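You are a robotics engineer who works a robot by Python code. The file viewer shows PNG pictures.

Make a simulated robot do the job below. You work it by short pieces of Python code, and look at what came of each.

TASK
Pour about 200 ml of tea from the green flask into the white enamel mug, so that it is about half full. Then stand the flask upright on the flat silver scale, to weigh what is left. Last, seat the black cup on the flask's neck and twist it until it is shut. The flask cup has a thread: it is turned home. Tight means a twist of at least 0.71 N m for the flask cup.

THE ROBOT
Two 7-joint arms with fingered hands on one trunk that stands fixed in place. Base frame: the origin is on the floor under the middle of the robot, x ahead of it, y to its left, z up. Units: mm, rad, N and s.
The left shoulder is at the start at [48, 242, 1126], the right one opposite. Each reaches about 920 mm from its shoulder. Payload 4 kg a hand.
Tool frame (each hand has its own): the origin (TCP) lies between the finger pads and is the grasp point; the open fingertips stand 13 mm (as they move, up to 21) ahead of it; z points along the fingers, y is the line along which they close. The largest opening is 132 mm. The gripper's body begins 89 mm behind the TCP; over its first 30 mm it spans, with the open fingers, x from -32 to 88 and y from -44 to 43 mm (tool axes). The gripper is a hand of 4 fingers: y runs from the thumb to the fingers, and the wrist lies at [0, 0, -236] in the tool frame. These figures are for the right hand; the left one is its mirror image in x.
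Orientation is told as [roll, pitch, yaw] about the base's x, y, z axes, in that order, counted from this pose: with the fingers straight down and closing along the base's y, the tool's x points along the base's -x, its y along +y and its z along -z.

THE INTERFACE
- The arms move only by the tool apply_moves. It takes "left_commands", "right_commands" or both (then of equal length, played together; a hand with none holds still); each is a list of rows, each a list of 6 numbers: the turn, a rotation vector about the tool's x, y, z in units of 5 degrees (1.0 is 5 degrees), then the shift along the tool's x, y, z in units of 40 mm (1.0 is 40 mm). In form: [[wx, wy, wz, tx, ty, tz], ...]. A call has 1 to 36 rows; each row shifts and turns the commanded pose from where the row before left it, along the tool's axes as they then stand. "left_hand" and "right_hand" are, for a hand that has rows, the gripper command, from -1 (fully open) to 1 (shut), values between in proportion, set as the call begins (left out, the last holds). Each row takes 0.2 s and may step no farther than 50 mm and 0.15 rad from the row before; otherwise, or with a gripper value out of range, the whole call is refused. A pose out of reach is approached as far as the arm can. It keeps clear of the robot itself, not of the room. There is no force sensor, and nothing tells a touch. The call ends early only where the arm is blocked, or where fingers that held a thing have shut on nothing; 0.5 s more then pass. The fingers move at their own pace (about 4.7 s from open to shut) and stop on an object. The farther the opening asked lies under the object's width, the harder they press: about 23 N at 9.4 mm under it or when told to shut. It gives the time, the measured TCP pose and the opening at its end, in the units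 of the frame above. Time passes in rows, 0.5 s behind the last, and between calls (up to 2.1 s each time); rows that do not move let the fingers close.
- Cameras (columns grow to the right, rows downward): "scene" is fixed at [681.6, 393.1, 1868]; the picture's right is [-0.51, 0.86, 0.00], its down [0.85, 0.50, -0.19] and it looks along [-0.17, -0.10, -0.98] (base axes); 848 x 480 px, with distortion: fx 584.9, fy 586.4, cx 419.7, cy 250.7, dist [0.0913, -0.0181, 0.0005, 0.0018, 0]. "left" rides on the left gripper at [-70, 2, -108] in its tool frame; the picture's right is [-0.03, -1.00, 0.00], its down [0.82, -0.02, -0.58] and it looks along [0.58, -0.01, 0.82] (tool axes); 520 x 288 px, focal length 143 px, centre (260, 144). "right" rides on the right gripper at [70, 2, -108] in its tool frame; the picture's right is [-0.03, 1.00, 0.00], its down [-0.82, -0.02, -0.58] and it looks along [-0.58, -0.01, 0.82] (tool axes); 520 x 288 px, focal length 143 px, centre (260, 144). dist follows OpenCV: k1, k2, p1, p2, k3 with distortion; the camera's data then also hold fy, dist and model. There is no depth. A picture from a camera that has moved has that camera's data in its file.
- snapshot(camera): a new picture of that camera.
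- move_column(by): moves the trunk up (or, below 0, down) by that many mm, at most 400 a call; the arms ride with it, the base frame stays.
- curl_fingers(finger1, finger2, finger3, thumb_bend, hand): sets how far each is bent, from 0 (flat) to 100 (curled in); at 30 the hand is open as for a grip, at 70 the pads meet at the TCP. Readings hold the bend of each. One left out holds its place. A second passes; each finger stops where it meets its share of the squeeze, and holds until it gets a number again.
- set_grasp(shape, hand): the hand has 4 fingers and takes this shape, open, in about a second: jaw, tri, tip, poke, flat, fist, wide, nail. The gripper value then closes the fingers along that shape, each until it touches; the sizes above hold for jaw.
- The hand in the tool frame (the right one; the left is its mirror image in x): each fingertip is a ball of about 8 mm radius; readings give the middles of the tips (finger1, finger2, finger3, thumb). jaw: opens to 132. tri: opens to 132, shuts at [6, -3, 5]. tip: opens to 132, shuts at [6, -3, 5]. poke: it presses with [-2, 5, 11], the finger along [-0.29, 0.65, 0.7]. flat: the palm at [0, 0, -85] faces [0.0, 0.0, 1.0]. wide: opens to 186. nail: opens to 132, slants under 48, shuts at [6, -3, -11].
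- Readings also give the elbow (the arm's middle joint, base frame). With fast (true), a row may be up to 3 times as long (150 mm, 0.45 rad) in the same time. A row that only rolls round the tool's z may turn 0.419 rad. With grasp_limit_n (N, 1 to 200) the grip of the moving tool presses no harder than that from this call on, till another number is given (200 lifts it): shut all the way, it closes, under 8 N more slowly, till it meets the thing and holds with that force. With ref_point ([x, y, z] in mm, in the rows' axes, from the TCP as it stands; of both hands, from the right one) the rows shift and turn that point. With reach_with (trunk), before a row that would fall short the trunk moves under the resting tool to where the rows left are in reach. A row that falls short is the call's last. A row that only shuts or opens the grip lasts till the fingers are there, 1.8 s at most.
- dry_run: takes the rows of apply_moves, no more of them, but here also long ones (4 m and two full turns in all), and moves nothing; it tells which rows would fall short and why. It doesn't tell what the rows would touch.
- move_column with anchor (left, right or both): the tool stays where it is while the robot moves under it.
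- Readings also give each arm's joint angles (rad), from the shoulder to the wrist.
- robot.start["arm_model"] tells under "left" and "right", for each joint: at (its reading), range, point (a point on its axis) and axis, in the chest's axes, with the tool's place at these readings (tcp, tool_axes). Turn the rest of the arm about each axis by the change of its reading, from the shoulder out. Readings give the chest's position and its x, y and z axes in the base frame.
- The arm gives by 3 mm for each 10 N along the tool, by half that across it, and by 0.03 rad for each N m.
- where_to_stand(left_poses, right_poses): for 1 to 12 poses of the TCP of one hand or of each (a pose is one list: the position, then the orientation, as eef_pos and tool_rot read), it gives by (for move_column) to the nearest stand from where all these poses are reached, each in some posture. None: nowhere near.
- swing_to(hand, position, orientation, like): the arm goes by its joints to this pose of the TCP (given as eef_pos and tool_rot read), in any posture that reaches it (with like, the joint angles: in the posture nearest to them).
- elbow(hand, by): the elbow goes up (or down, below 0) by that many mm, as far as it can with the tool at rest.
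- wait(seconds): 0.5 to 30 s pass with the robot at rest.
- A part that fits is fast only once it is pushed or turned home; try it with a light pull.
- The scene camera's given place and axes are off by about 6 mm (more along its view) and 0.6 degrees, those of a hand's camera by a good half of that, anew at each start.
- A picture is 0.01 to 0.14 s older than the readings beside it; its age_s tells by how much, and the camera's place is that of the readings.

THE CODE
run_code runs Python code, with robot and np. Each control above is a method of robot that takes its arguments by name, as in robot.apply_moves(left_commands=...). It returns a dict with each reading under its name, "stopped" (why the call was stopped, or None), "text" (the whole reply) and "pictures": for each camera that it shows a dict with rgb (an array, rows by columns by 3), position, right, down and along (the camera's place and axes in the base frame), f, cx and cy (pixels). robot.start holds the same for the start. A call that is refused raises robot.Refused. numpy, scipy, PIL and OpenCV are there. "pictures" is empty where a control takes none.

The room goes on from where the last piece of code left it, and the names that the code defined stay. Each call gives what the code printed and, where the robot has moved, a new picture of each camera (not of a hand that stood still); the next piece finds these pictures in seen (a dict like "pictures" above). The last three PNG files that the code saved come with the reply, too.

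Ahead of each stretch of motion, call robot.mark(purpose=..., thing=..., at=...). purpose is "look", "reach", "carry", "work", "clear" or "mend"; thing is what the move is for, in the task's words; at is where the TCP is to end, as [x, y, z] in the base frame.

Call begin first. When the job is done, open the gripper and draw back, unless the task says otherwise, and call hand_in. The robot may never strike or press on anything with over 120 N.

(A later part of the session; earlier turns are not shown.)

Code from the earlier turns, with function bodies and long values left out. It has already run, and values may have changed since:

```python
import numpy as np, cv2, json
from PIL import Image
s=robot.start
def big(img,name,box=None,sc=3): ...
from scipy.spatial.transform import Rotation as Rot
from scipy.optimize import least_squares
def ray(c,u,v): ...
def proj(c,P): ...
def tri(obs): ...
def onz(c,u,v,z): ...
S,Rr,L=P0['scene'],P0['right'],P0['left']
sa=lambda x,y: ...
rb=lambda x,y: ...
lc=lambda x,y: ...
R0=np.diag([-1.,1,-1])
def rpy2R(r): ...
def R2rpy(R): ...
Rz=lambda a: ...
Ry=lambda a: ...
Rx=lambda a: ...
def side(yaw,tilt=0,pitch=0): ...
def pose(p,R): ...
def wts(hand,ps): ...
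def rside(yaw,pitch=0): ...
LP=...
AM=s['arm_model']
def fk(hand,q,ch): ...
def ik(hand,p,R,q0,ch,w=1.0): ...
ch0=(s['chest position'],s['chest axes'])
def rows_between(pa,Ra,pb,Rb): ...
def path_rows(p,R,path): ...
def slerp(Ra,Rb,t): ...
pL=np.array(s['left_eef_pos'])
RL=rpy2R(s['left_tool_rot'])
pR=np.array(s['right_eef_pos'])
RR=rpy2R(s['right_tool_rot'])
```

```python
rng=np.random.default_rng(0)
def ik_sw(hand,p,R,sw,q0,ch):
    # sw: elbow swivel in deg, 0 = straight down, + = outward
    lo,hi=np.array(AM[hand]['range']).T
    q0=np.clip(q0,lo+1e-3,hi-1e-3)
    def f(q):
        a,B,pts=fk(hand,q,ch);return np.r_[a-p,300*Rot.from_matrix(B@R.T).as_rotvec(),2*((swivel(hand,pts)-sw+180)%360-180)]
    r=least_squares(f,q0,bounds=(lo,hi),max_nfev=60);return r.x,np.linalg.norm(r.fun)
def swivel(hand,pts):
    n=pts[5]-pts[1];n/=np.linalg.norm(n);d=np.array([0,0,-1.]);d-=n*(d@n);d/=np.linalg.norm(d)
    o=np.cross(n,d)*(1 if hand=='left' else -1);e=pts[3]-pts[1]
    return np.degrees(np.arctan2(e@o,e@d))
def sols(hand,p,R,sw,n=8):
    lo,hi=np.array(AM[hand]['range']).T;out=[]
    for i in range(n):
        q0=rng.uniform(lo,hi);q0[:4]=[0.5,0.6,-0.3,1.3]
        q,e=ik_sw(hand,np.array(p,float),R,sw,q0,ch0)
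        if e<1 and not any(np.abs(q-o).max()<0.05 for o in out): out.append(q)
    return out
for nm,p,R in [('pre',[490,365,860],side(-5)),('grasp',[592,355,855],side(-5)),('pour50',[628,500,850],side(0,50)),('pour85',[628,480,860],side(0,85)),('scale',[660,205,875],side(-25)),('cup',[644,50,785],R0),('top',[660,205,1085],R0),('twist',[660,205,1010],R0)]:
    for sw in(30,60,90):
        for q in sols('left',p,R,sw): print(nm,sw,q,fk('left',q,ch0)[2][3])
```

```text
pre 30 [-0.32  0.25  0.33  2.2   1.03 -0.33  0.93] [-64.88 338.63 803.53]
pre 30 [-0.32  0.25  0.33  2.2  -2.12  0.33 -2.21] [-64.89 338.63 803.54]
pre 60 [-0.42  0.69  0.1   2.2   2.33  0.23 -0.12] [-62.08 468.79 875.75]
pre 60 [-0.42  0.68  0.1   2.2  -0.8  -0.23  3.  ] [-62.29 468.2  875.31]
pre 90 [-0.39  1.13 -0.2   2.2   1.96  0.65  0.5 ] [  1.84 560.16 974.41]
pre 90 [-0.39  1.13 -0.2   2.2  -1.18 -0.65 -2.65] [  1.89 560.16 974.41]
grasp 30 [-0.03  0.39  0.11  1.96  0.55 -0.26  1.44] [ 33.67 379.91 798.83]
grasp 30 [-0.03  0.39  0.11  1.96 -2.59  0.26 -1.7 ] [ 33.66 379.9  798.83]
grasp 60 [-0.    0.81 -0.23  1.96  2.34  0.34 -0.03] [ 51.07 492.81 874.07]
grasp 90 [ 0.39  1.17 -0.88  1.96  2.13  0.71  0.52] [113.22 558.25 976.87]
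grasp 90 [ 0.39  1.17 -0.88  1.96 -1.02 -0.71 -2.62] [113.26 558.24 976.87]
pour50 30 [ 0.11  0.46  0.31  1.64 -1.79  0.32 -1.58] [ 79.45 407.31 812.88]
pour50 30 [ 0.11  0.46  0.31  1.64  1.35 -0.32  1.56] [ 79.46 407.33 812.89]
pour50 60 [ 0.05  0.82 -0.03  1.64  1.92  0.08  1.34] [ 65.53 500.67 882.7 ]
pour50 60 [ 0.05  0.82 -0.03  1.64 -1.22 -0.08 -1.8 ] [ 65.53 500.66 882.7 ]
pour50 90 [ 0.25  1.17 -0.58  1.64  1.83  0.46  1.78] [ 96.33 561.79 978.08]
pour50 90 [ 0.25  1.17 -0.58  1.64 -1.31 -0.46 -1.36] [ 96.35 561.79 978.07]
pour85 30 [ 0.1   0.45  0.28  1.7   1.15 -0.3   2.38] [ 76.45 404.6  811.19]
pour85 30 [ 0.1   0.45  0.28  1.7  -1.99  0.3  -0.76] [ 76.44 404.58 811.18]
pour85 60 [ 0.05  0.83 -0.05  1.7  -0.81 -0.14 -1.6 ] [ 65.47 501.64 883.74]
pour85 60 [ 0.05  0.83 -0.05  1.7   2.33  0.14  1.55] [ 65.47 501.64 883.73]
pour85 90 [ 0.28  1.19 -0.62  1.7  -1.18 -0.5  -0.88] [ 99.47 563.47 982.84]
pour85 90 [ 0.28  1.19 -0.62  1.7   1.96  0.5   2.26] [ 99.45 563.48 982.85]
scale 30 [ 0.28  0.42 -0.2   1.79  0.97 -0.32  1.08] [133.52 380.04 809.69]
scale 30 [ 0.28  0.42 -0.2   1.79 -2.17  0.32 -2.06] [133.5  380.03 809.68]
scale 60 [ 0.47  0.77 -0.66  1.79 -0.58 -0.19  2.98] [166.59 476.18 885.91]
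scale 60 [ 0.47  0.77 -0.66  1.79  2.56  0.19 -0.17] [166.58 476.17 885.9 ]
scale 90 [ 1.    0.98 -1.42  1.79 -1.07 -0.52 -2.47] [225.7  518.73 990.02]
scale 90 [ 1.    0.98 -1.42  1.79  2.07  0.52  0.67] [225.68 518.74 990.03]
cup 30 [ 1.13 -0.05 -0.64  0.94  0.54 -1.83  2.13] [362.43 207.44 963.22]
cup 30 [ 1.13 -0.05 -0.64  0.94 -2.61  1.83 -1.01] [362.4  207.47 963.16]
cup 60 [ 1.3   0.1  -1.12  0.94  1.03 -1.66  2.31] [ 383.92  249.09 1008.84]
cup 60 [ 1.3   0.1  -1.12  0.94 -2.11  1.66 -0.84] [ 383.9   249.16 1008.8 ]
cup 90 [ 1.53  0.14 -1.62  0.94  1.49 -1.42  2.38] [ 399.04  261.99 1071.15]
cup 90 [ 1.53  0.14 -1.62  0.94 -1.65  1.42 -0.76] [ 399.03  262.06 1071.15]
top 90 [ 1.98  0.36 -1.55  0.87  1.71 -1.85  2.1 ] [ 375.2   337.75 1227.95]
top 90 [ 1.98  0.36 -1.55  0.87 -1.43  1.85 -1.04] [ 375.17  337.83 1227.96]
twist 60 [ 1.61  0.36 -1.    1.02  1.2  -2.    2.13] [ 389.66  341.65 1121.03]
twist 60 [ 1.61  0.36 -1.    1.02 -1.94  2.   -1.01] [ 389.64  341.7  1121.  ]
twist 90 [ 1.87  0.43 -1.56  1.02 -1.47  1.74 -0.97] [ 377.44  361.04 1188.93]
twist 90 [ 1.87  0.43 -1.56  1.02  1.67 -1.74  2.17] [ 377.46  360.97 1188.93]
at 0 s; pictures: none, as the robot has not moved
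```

```python
pre=np.array([460,368,935.]);Rpre=side(-5)
qpre,e=ik_sw('left',pre,Rpre,22,np.array([-0.32,0.25,0.33,2.2,1.03,-0.33,0.93]),ch0);print(qpre,e)
qs=np.array(s['left_joint angles'])
for t in np.linspace(0,1,11):
    p,R,pts=fk('left',qs+(qpre-qs)*t,ch0);print(round(t,1),p,R[:,2],pts[3],pts[5])
```

```text
[-0.28  0.13  0.51  2.42  0.96 -0.63  1.05] 1.5057998396208992e-13
0.0 [ 440.41  452.66 1224.78] [ 0.  0. -1.] [ 127.42  488.68 1369.21] [ 440.02  452.48 1461.06]
0.1 [ 452.57  487.12 1151.17] [ 0.07 -0.08 -0.99] [ 118.66  538.25 1309.32] [ 435.77  506.35 1386.07]
0.2 [ 461.82  502.76 1077.49] [ 0.16 -0.17 -0.97] [ 105.5   573.56 1240.74] [ 424.88  541.92 1307.55]
0.3 [ 469.18  500.8  1009.56] [ 0.26 -0.25 -0.93] [  88.29  592.9  1166.89] [ 408.27  559.89 1230.08]
0.4 [475.44 484.31 952.63] [ 0.37 -0.33 -0.87] [  67.72  595.33 1091.43] [ 387.07  561.92 1157.55]
0.5 [480.92 457.95 910.69] [ 0.5  -0.39 -0.77] [  44.78  580.73 1018.05] [ 362.47  550.39 1093.04]
0.6 [485.27 427.44 886.  ] [ 0.63 -0.43 -0.65] [ 20.7  549.81 950.32] [ 335.65  528.11 1038.66]
0.7 [487.42 398.78 878.77] [ 0.76 -0.42 -0.49] [ -3.12 504.07 891.47] [307.66 498.06 995.63]
0.8 [485.54 377.26 887.09] [ 0.87 -0.36 -0.33] [-25.16 445.69 844.26] [279.4  463.12 964.3 ]
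0.9 [477.25 366.56 907.36] [ 0.96 -0.25 -0.16] [-43.92 377.51 810.85] [251.55 425.9  944.37]
1.0 [460. 368. 935.] [ 1.   -0.09  0.  ] [-57.97 302.81 792.66] [224.61 388.58 935.  ]
at 0 s; pictures: none, as the robot has not moved
```

```python
pre=np.array([470,366,915.])
qpre,e=ik_sw('left',pre,Rpre,22,qpre,ch0);print(qpre,e)
robot.mark(purpose='reach',thing='green flask',at=[592,355,858])
def show(r,hs=('left',)):
    global last; last=r
    print('t',r['t'],'stopped',r['stopped'])
    for h in hs: print(h,r[h+'_eef_pos'],r[h+'_tool_rot'],'w',r[h+'_gripper_width'],'q',r[h+'_joint angles'],'el',r[h+'_elbow'],'\n  tips',r[h+'_fingertips'],r[h+'_bend'])
r=robot.swing_to(hand='left',position=pre.tolist(),orientation=R2rpy(Rpre).tolist(),like=qpre.tolist())
print(r['text']);last=r
```

```text
[-0.28  0.13  0.47  2.36  0.97 -0.57  1.  ] 1.2870727057640611e-12
t: 5.1
left_eef_pos: [469.6, 367.0, 913.8]
left_tool_rot: [-0.421, -1.567, 0.334]
left_gripper_width: 131.9
left_shape: jaw
left_bend: [30.0, 30.0, 30.0, 30.0]
left_fingertips: [[-17.9, 74.3, 4.6], [17.8, 73.4, 4.5], [18.1, -73.8, 5.2], [-17.2, -73.9, 5.0]]
left_joint angles: [-0.665, 1.201, 0.12, 2.368, 2.131, 0.668, 0.401]
left_elbow: [-15.0, 572.9, 1016.2]
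right_eef_pos: [543.4, 20.4, 1229.3]
right_tool_rot: [-0.001, 0.001, 0.0]
right_gripper_width: 132.0
right_shape: jaw
right_bend: [30.0, 30.0, 30.0, 30.0]
right_fingertips: [[17.7, 74.2, 5.1], [-18.1, 74.8, 4.8], [-17.3, -73.5, 5.3], [17.7, -74.4, 5.5]]
right_joint angles: [2.25, -0.059, -1.484, 0.74, 1.95, -2.012, -0.66]
right_elbow: [341.9, -192.4, 1316.1]
trunk travel left (down, up): [-354.0, 401.0]
chest position: [29.6, 0.2, 1126.0]
chest axes: [[0.9942, -0.0002, -0.1079], [0.0002, 1.0, 0.0], [0.1079, 0.0, 0.9942]]
at 5 s; pictures: scene, left
```

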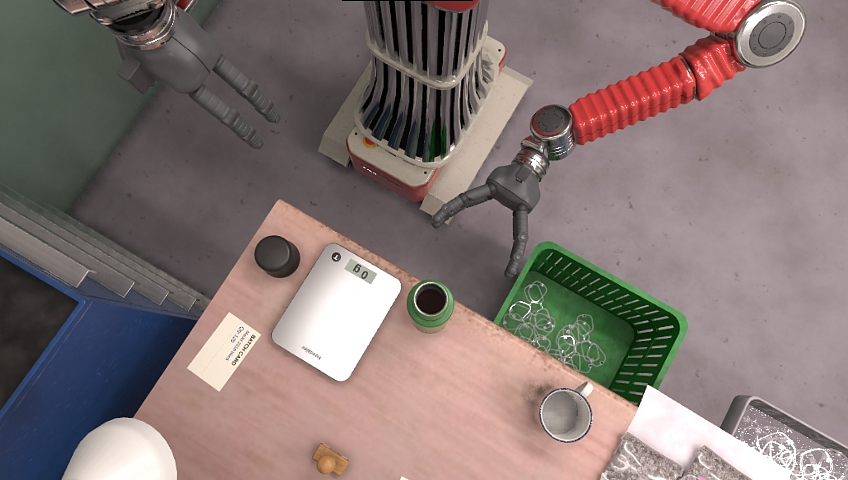

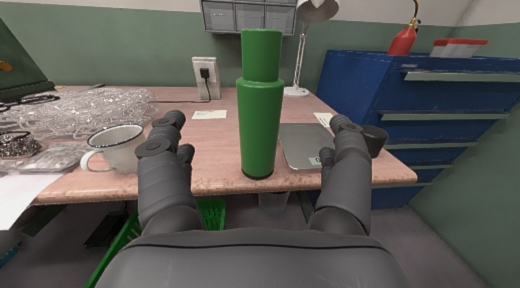

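```python
P1=dict(seen);st1=last
L1=P1['left'];print({k:v for k,v in L1.items() if k!='rgb'})
big(L1['rgb'],'a.png',(180,15,430,195),7)
big(L1['rgb'],'b.png',(60,105,180,195),12)
big(P1['scene']['rgb'],'c.png',(400,130,580,300),7)
```

```text
{'position': array([362.7, 378.1, 984.9]), 'right': array([-0.09, -1.  ,  0.03]), 'down': array([-0.58,  0.03, -0.81]), 'along': array([ 0.81, -0.09, -0.58]), 'f': 142.6, 'cx': 260.0, 'cy': 144.0, 'age_s': 0.035}
at 5 s; pictures: a.png, b.png, c.png
```

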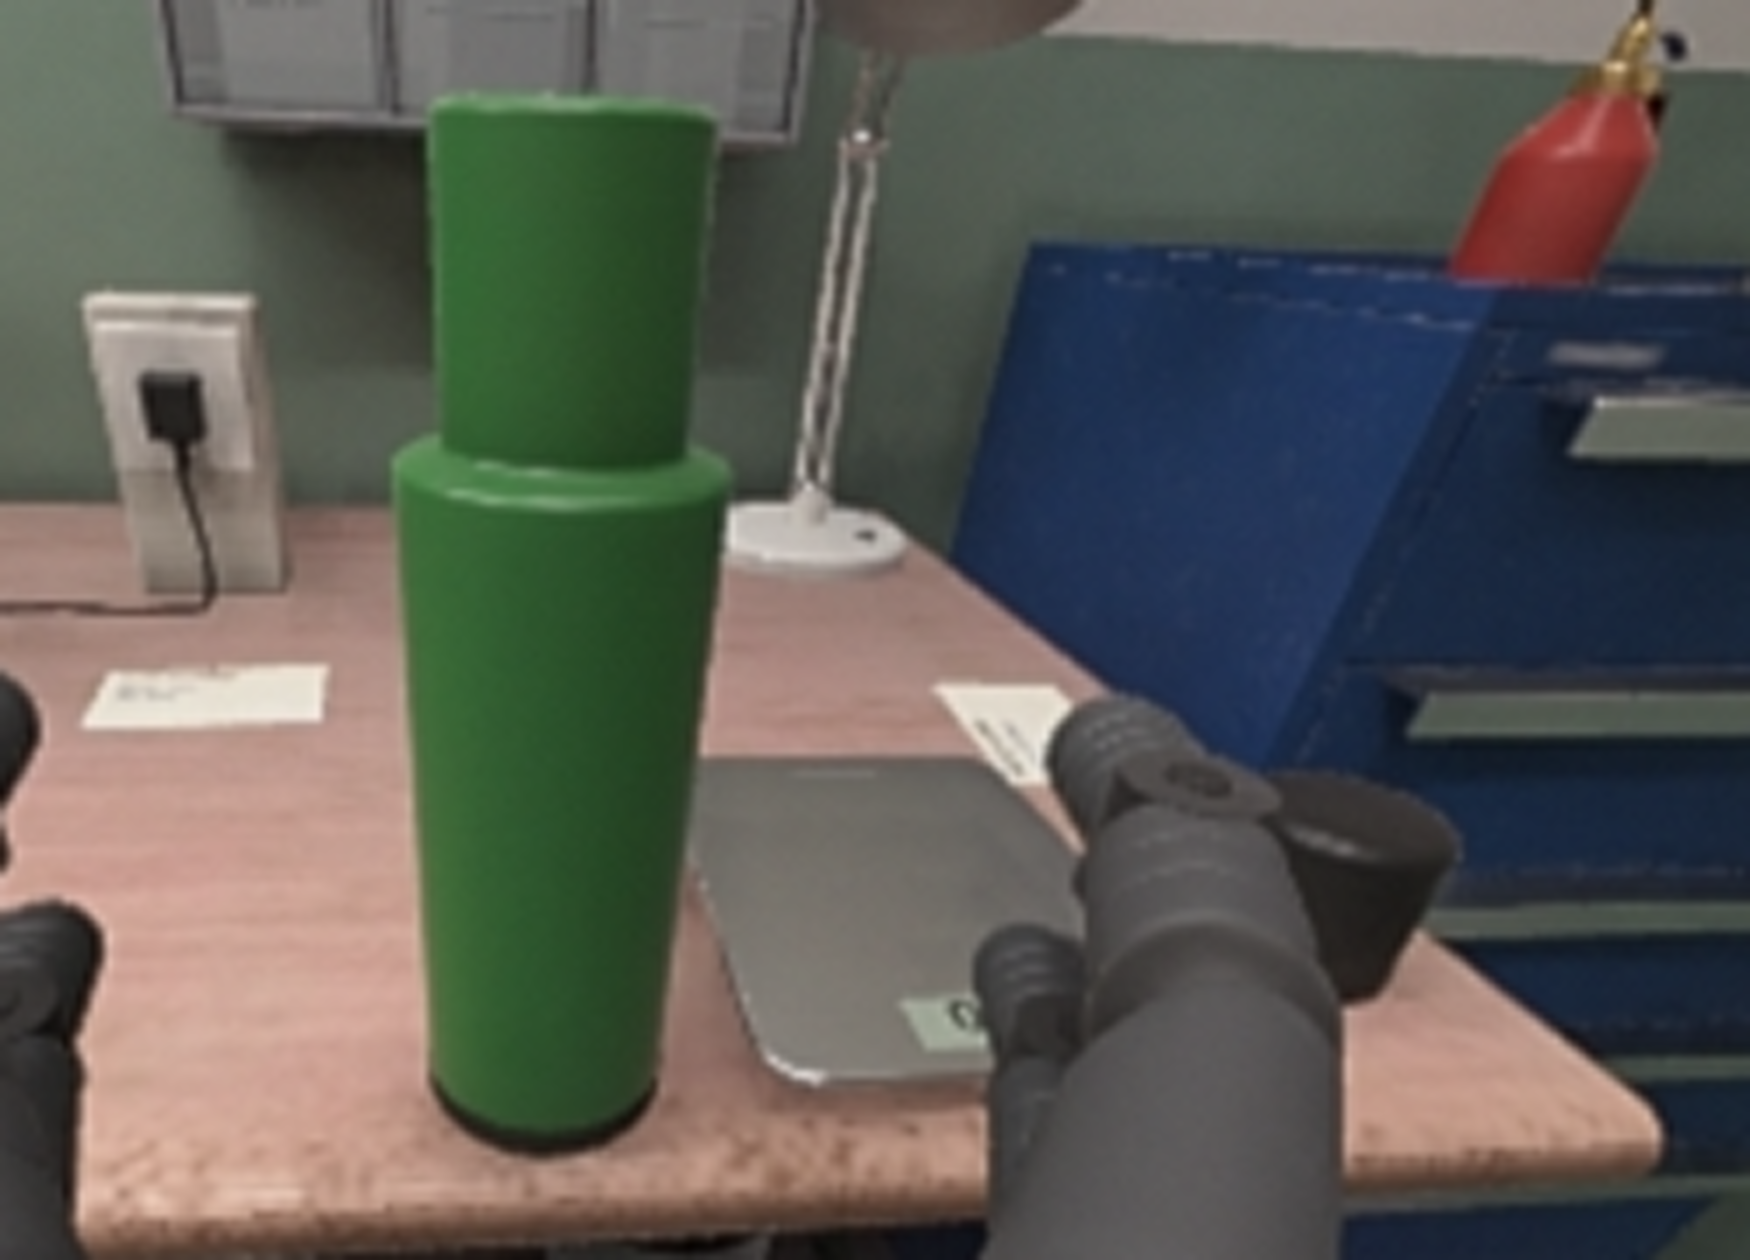

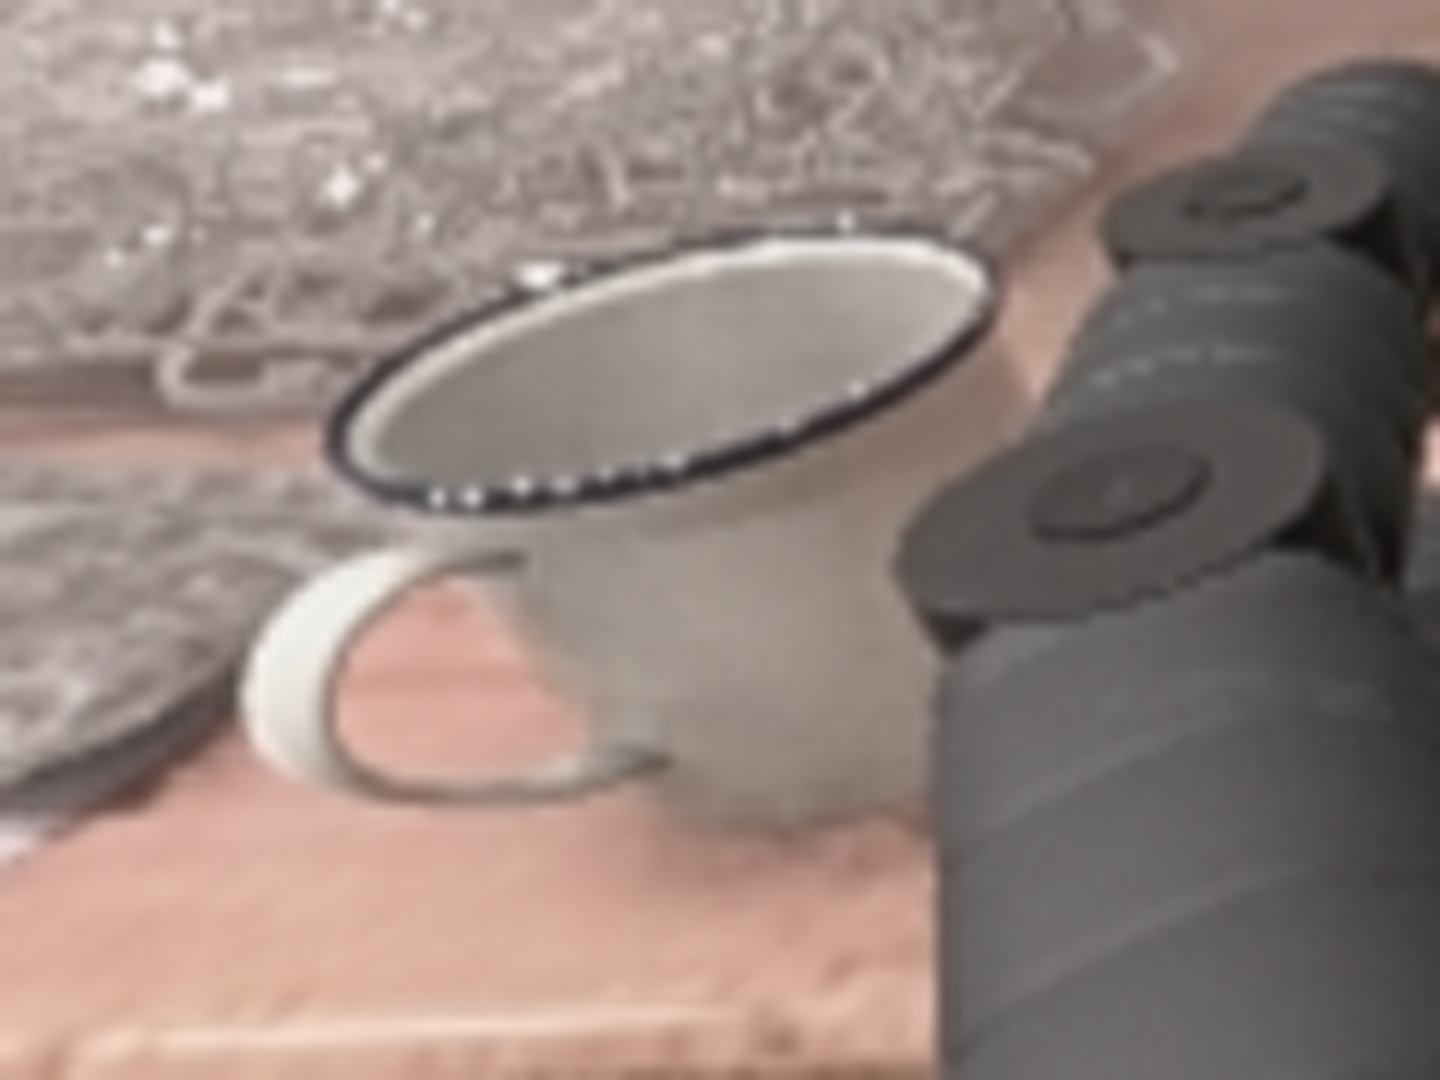

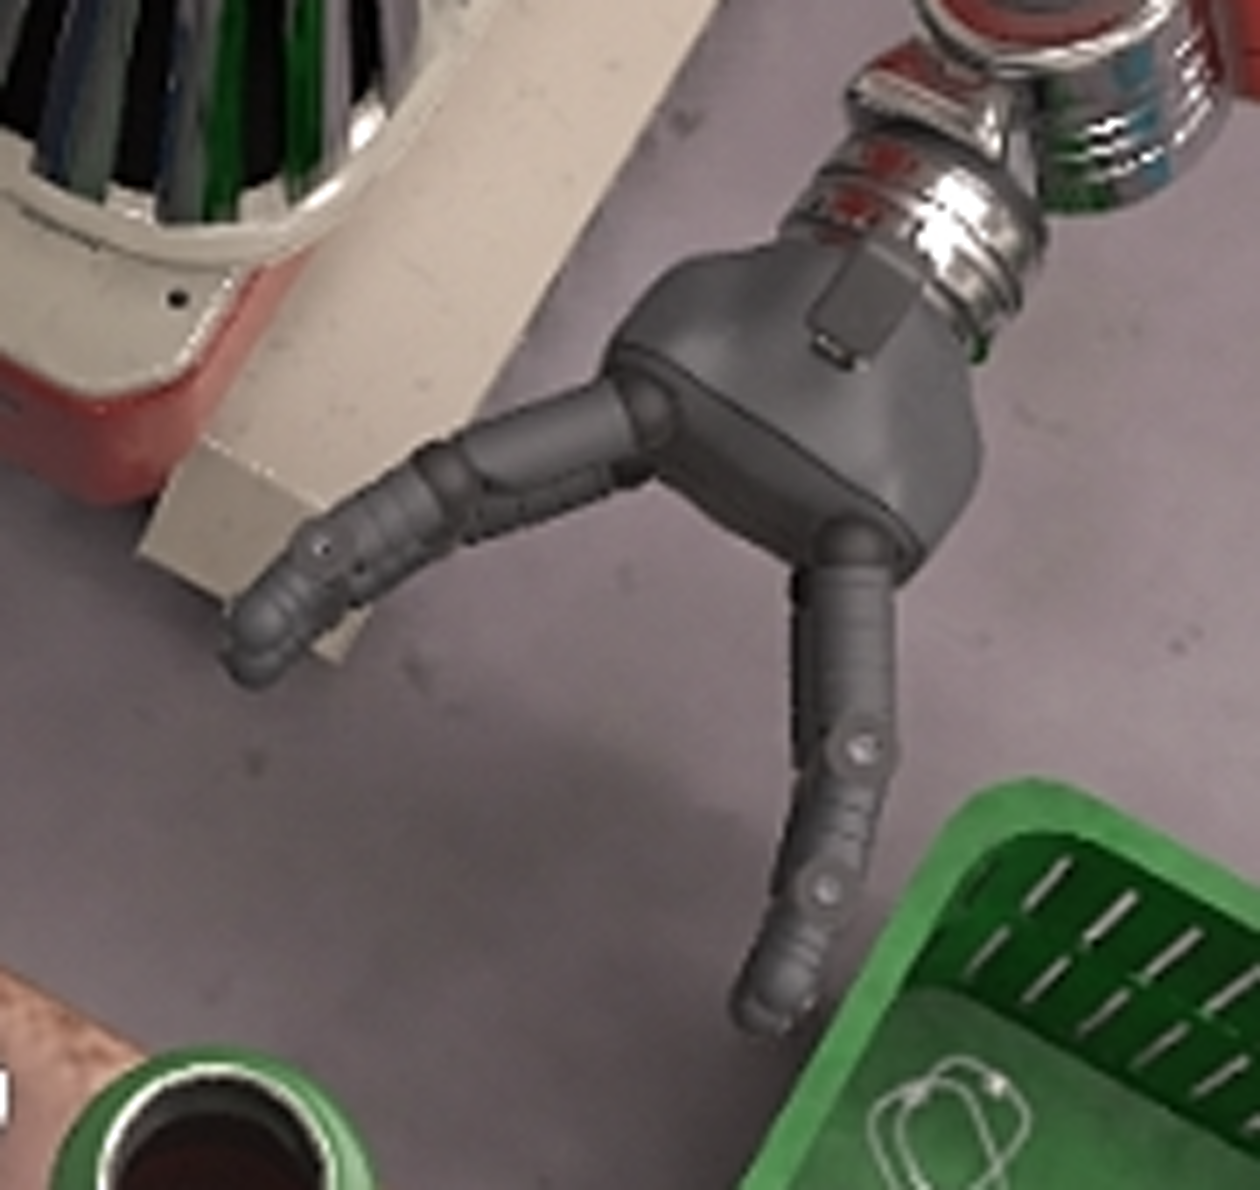

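```python
def bigim(img,box,sc): return cv2.resize(img[box[1]:box[3],box[0]:box[2]],None,fx=sc,fy=sc,interpolation=cv2.INTER_CUBIC)
def over(c,box,sc,curves=(),pts=(),gain=1.0):
    im=np.clip(bigim(c['rgb'],box,sc).astype(float)*gain,0,255).astype(np.uint8).copy()
    for cv_ in curves:
        uv=(proj(c,cv_)-box[:2])*sc
        for a in uv: 
            if np.all(np.abs(a)<1e4): cv2.circle(im,(int(a[0]),int(a[1])),1,(255,255,0),-1)
    for p in pts:
        a=(proj(c,p)[0]-box[:2])*sc;cv2.drawMarker(im,(int(a[0]),int(a[1])),(255,0,0),cv2.MARKER_CROSS,12,1)
    return im
def sv(im,n): Image.fromarray(im).save(n)
def tipsW(st,h): return np.array(st[h+'_fingertips'])@rpy2R(st[h+'_tool_rot']).T+st[h+'_eef_pos']
def ball(c,P,r=8):
    d=P-c['position'];d/=np.linalg.norm(d);a=np.cross(d,[0.3,0.5,0.1]);a/=np.linalg.norm(a);b=np.cross(d,a);t=np.linspace(0,2*np.pi,40)
    return P+r*(np.outer(np.cos(t),a)+np.outer(np.sin(t),b))
S1=P1['scene']
sv(np.vstack([over(L1,(130,100,390,180),7,[ball(L1,p) for p in tipsW(st1,'left')],gain=1.5),over(Rr,(130,95,390,175),7,[ball(Rr,p) for p in tipsW(s,'right')],gain=1.5)]),'a.png')
sv(over(S1,(220,90,540,290),5,[ball(S1,p) for h in('left','right') for p in tipsW(st1,h)],[L1['position']]),'b.png')
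sv(over(S1,(180,225,410,400),7),'c.png')
```

```text
at 5 s; pictures: a.png, b.png, c.png
```

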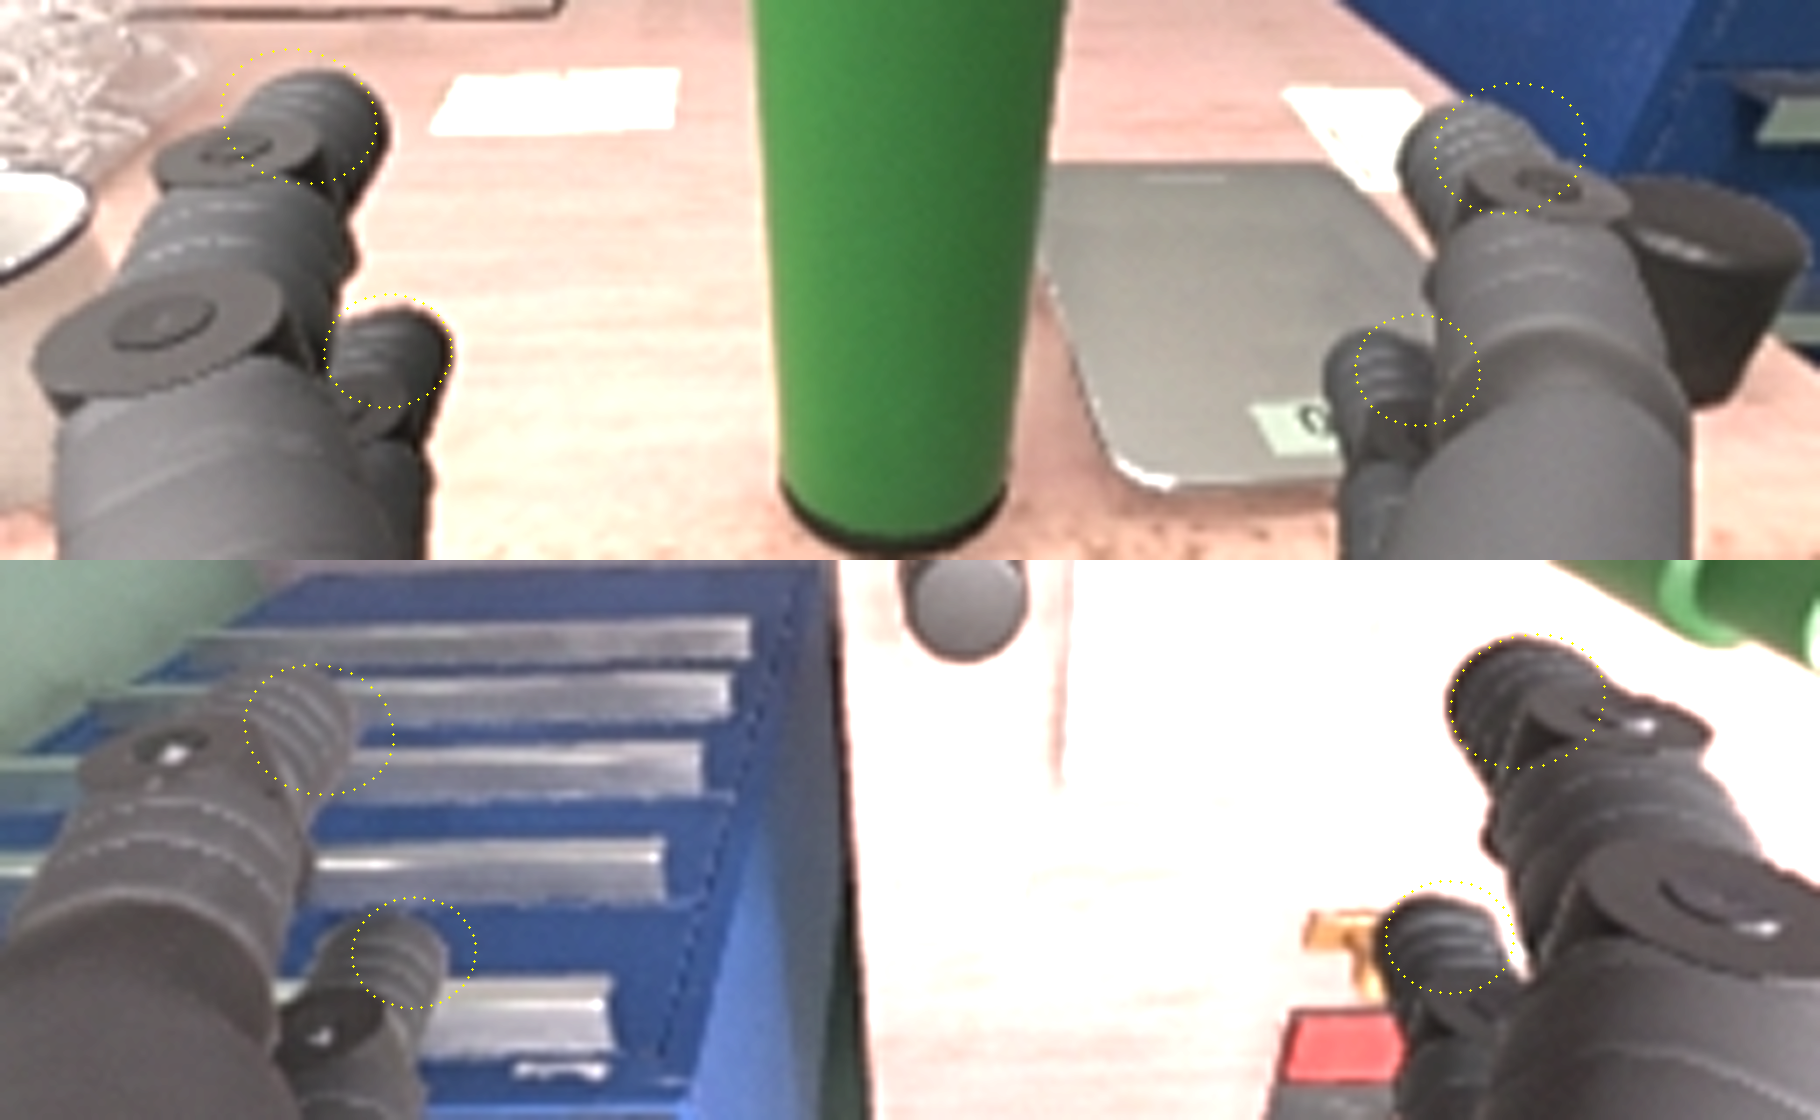

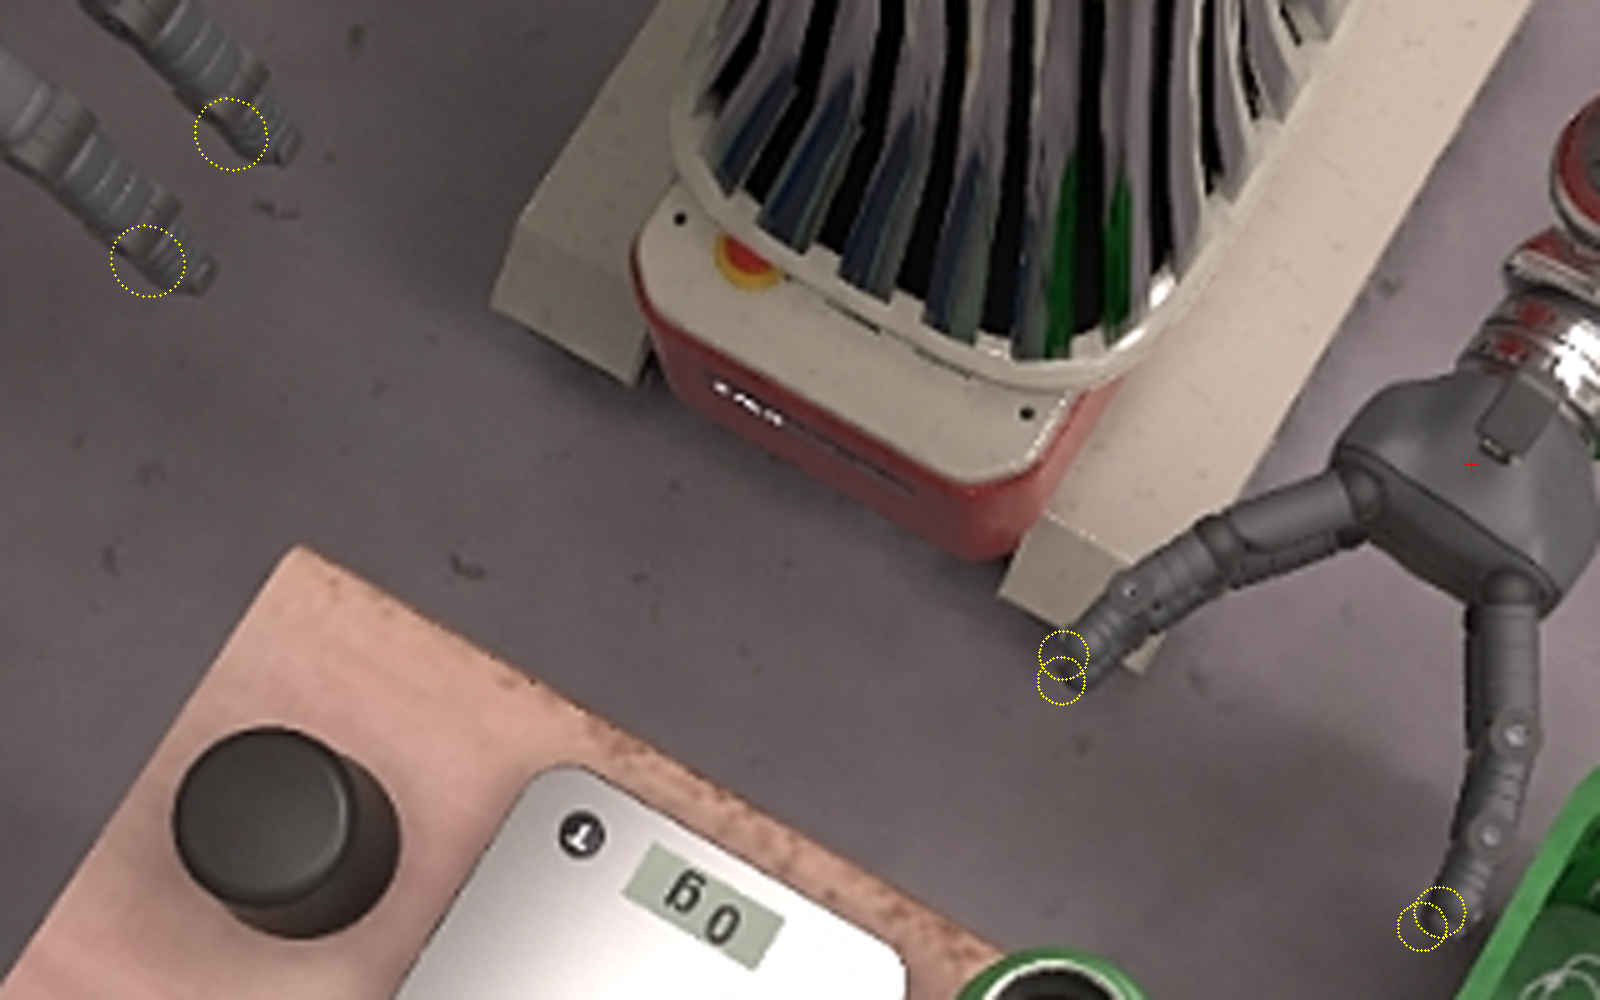

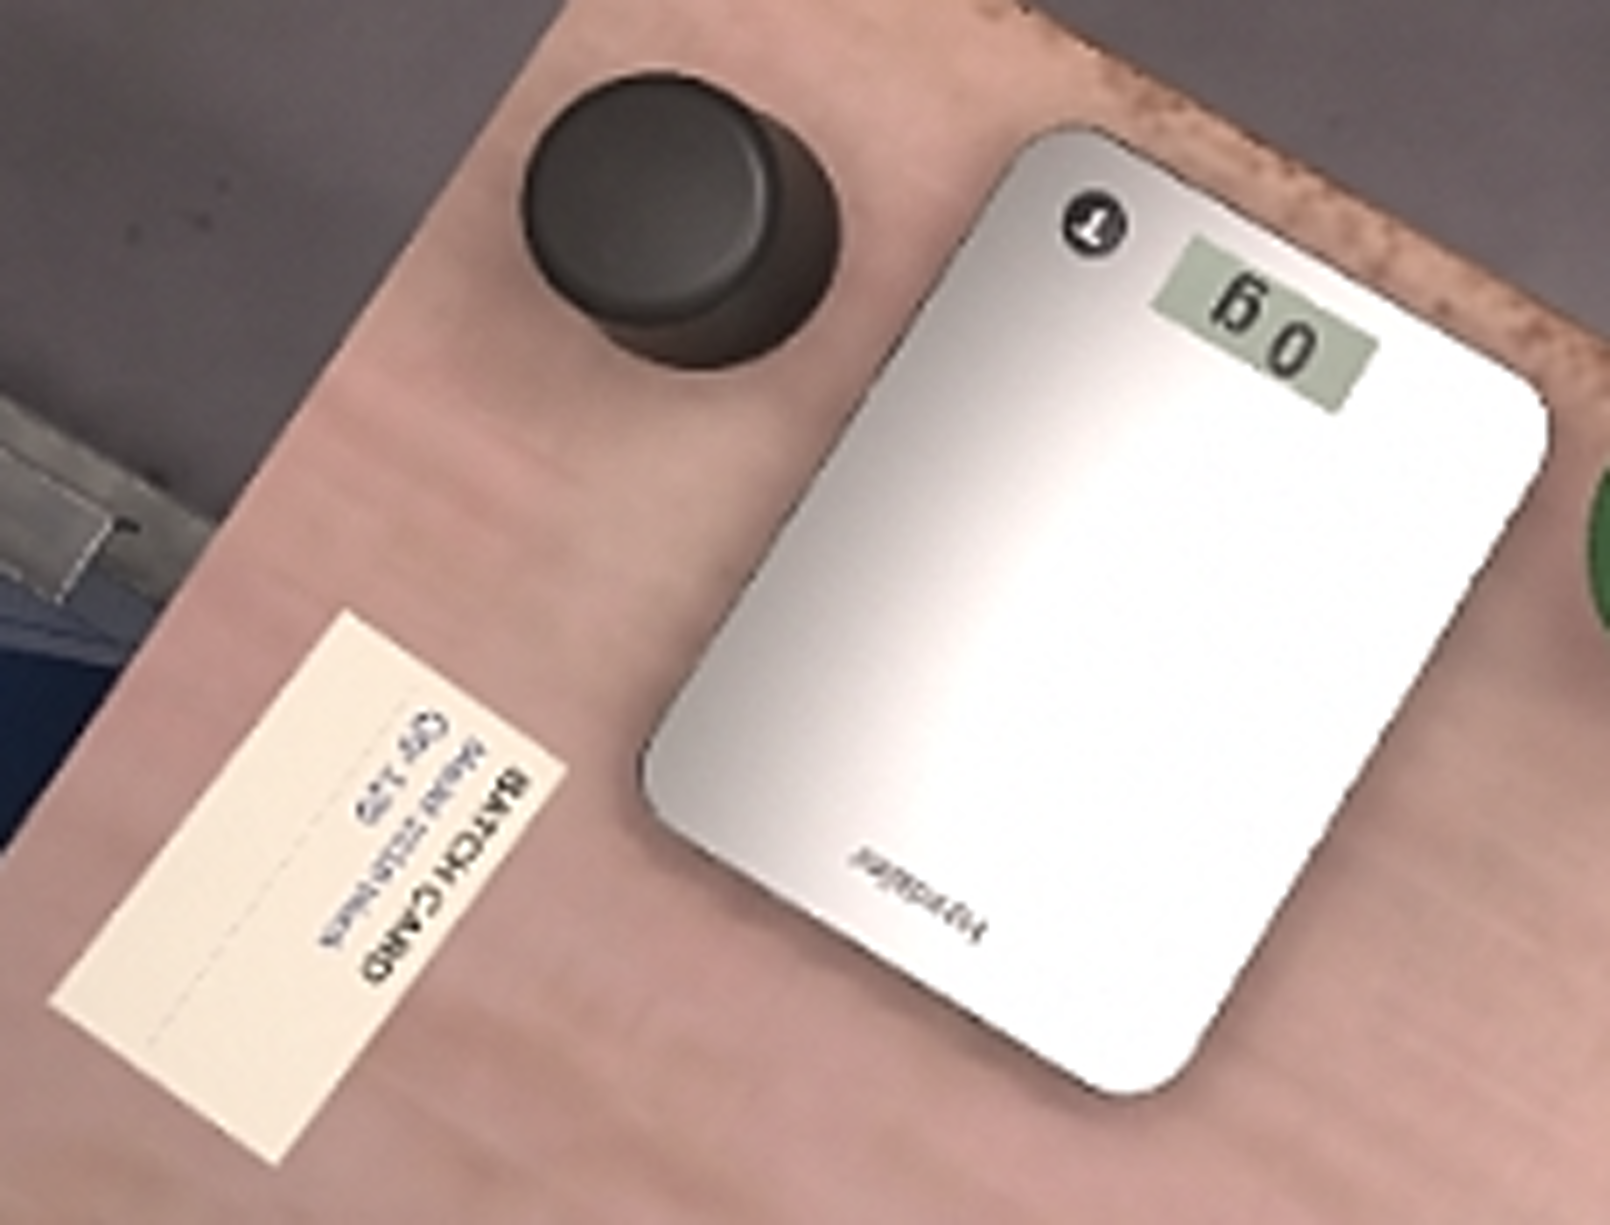

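```python
def corr(c,e):
    B=np.array([c['right'],c['down'],c['along']]).T
    U,_,V=np.linalg.svd(B);B=U@V
    B2=B@cv2.Rodrigues(np.radians(np.array(e[3:],float)))[0]
    d=dict(c);d['position']=np.array(c['position'])+B@e[:3];d['right'],d['down'],d['along']=B2.T;return d
TT=np.linspace(0,2*np.pi,181)
def circ(x,y,z,r): return np.stack([x+r*np.cos(TT),y+r*np.sin(TT),z+0*TT],1)
def sdist(poly,uv):
    a=poly[:-1];b=poly[1:]-a;out=[]
    for p in uv:
        t=np.clip(((p-a)*b).sum(1)/(b*b).sum(1),0,1);d=p-a-b*t[:,None];n=np.linalg.norm(d,axis=1);i=n.argmin()
        out.append(n[i]*np.sign(b[i,0]*d[i,1]-b[i,1]*d[i,0]))
    return np.array(out)
def U(b,sc,pts): return np.array(pts,float).reshape(-1,2)/sc+b
CAM={'S':('s',S1),'R':('r',Rr),'L0':('l',L),'L1':('l',L1)}
init=dict(s=np.zeros(6),r=np.zeros(6),l=np.zeros(6),zt=[748],zs=[762],F=[592,355],H=[255],Hs=[190],Hn=[198],rb=[36],rn=[26],ri=[23],M=[628,644],Hm=[80],rm=[46],rmi=[41],C=[644,50],Hc=[60],rc=[33],rcb=[35])
CIR={'ftop':lambda p:(*p['F'],p['zt'][0]+p['H'][0]-1,p['rn'][0]),'fin':lambda p:(*p['F'],p['zt'][0]+p['H'][0]-.5,p['ri'][0]),
 'fsh':lambda p:(*p['F'],p['zt'][0]+p['Hs'][0],p['rb'][0]),'fnb':lambda p:(*p['F'],p['zt'][0]+p['Hn'][0],p['rn'][0]),'fbot':lambda p:(*p['F'],p['zt'][0]+1,p['rb'][0]-.5),
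 'mrim':lambda p:(*p['M'],p['zt'][0]+p['Hm'][0],p['rm'][0]),'mbot':lambda p:(*p['M'],p['zt'][0]+4,p['rmi'][0]),
 'ctop':lambda p:(*p['C'],p['zt'][0]+p['Hc'][0]-1.5,p['rc'][0]),'cbot':lambda p:(*p['C'],p['zt'][0],p['rcb'][0])}
sf=lambda *a:U((390,265),12,a);sm=lambda *a:U((525,370),12,a);rf=lambda *a:U((330,55),12,a);l7=lambda *a:U((180,15),7,a);lm=lambda *a:U((60,105),12,a);s7=lambda *a:U((180,225),7,a);r6=lambda *a:U((230,40),6,a);l3=lambda *a:U((0,0),3,a)
OC=[('S','fin',sf(490,224,310,410,495,594,680,410)),('S','fsh',sf(490,170,200,460,487,748,775,460)),('S','fbot',sf(480,825,370,795,590,795)),('S','fnb',sf(485,668)),
('S','mrim',sm(475,224,183,520,510,862,797,560,275,305,700,318,715,775,265,745)),('S','mbot',sm(632,510,400,767,560,690,575,345)),
('R','fin',rf(722,610,775,668,980,500,920,447,810,495,890,618)),('R','ftop',rf(697,615,770,697,1010,500,920,422)),('R','fsh',rf(447,520,540,633,700,298)),('R','fbot',rf(85,335,240,170,140,225)),
('R','mrim',rf(1115,540,1190,612,1487,375,1420,313,1250,378,1350,545)),
('L1','fnb',l7(565,468)),('L1','fsh',l7(390,468,560,510,735,475)),('L1','fbot',l7(545,1157,450,1115,640,1115)),
('L1','mrim',lm(335,440,470,508,750,452,995,280,850,226,550,277)),
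('S','ctop',s7(520,205,660,70,640,328,778,195)),('S','cbot',s7(843,235,705,372,800,335)),('R','ctop',r6(228,416,177,360,280,360,228,315)),('R','cbot',r6(225,283,171,335)),('L1','ctop',l7(1458,850,1320,772,1400,870)),('L1','cbot',l7(1360,1001)),('L0','fbot',l3(875,82))]
OS=[('R','F','rb',rf(400,208,600,268,200,465,400,570)),('R','F','rn',rf(800,385,650,635)),('L1','F','rn',l7(427,130,440,420,717,130,690,430)),('L1','F','rb',l7(398,600,425,1020,722,600,665,1020))]
OP=[('zt',[('L1',l7(935,686)),('S',s7(277,1168)),('R',r6(272,655))]),('zt',[('L1',l7(1056,686)),('S',s7(48,1002)),('R',r6(177,650))]),('zt',[('L1',l7(1010,785)),('S',s7(568,768)),('R',r6(285,522))]),('zt',[('S',s7(346,607)),('R',r6(187,516))]),
('zs',[('S',s7(1381,341)),('L1',l7(926,1052)),('L0',l3(1005,57))]),('zs',[('S',s7(1338,415)),('L1',l7(900,998)),('L0',l3(1012,23))]),('zs',[('S',s7(918,893)),('L1',l7(837,773)),('R',r6(431,507))]),('zs',[('S',s7(1095,224)),('R',r6(378,253)),('L0',l3(1093,42))])]
tl=tipsW(st1,'left');tr=tipsW(st1,'right')
OK=[('S',tl[0],U((400,130),7,(781,985)),1.),('S',tl[3],U((400,130),7,(256,624)),1.),('S',tl[1],U((400,130),7,(765,1001)),1.),('S',tl[2],U((400,130),7,(254,655)),1.),
('S',tr[0],U((220,90),5,(268,132)),1.5),('S',tr[1],U((220,90),5,(183,262)),1.5),
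('L1',tl[0],U((130,100),7,(312,130)),1.5),('L1',tl[1],U((130,100),7,(391,357)),1.5),('L1',tl[3],U((130,100),7,(1472,160)),1.5),('L1',tl[2],U((130,100),7,(1384,380)),1.5),
('R',tr[0],U((130,15),7,(1520,703)),1.5),('R',tr[1],U((130,15),7,(1435,947)),1.5),('R',tr[3],U((130,15),7,(284,730)),1.5),('R',tr[2],U((130,15),7,(385,962)),1.5)]
EXTRA=[lambda p,cs:[(proj(cs['L1'],[p['F'][0]-p['rn'][0]+1,p['F'][1]+2,p['zt'][0]+p['H'][0]])[0,1]-(15+95/7))/.4]]
def bundle():
    global par,cs
    keys=list(init);x0=np.concatenate([np.array(init[k],float) for k in keys])
    for zk,ob in OP: x0=np.r_[x0,onz(CAM[ob[0][0]][1],*ob[0][1][0],init[zk][0])[:2]]
    def un(x):
        p={};i=0
        for k in keys: n=len(init[k]);p[k]=x[i:i+n];i+=n
        return p,x[i:].reshape(-1,2)
    def f(x):
        p,pts=un(x);cs={k:corr(c,p[m]) for k,(m,c) in CAM.items()}
        res=[p['s']/[4,4,8,.4,.4,.4],p['r']/[2,2,4,.25,.25,.25],p['l']/[2,2,4,.25,.25,.25]]
        for c,k,uv in OC: res.append(sdist(proj(cs[c],circ(*CIR[k](p))),uv)/.4)
        for c,k,rk,uv in OS:
            for u in uv:
                o,d=ray(cs[c],*u);w=p[k]-o[:2];h=np.linalg.norm(d[:2]);dist=abs(w[0]*d[1]-w[1]*d[0])/h
                res.append([(dist-p[rk][0])/(np.linalg.norm(w)/h*(d@cs[c]['along'])/cs[c]['f'])/.4])
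        for (zk,ob),xy in zip(OP,pts):
            for c,uv in ob: res.append((proj(cs[c],[*xy,p[zk][0]])[0]-uv[0])/.4)
        for c,Pw,uv,sg in OK: res.append((proj(cs[c],Pw)[0]-uv[0])/sg)
        for g in EXTRA: res.append(g(p,cs))
        return np.concatenate(res)
    r=least_squares(f,x0,loss='soft_l1',max_nfev=40);par,pts=un(r.x);sd,_=un(np.sqrt(np.diag(np.linalg.pinv(r.jac.T@r.jac))))
    for k in keys: print(k,par[k],'+-',sd[k])
    print('rms',np.sqrt((r.fun**2).mean()),np.abs(r.fun).max());print(pts)
    cs={k:corr(c,par[m]) for k,(m,c) in CAM.items()}
bundle()
cv_=[circ(*g(par))[::3] for g in CIR.values()]
sv(over(cs['L1'],(60,15,430,195),5,cv_),'a.png');sv(over(cs['S'],(240,220,610,450),5,cv_),'b.png')
```

```text
s [-0.94  0.47 -5.98 -0.21 -0.41  0.16] +- [2.27 1.96 2.53 0.11 0.14 0.14]
r [ 2.06 -0.48  3.27  0.3   0.15 -0.04] +- [0.84 0.75 0.95 0.13 0.13 0.12]
l [ 1.42 -0.93 -6.85 -0.17  0.24 -0.22] +- [0.79 0.84 0.81 0.14 0.13 0.1 ]
zt [749.13] +- [1.3]
zs [765.98] +- [1.32]
F [595.68 354.11] +- [0.77 0.67]
H [253.21] +- [1.24]
Hs [190.13] +- [1.24]
Hn [195.32] +- [1.27]
rb [38.18] +- [0.24]
rn [27.24] +- [0.27]
ri [22.69] +- [0.31]
M [632.57 642.59] +- [1.29 1.38]
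Hm [77.09] +- [1.48]
rm [43.15] +- [0.26]
rmi [38.48] +- [0.56]
C [650.68  50.38] +- [1.   1.06]
Hc [61.01] +- [1.74]
rc [33.74] +- [0.43]
rcb [37.66] +- [0.66]
rms 0.8212528832929412 4.025305262073246
[[915.39  89.4 ]
 [909.95  12.57]
 [790.57  97.67]
 [784.34  21.68]
 [581.47 230.19]
 [605.61 230.55]
 [770.23 200.38]
 [594.   145.19]]
at 5 s; pictures: a.png, b.png
```

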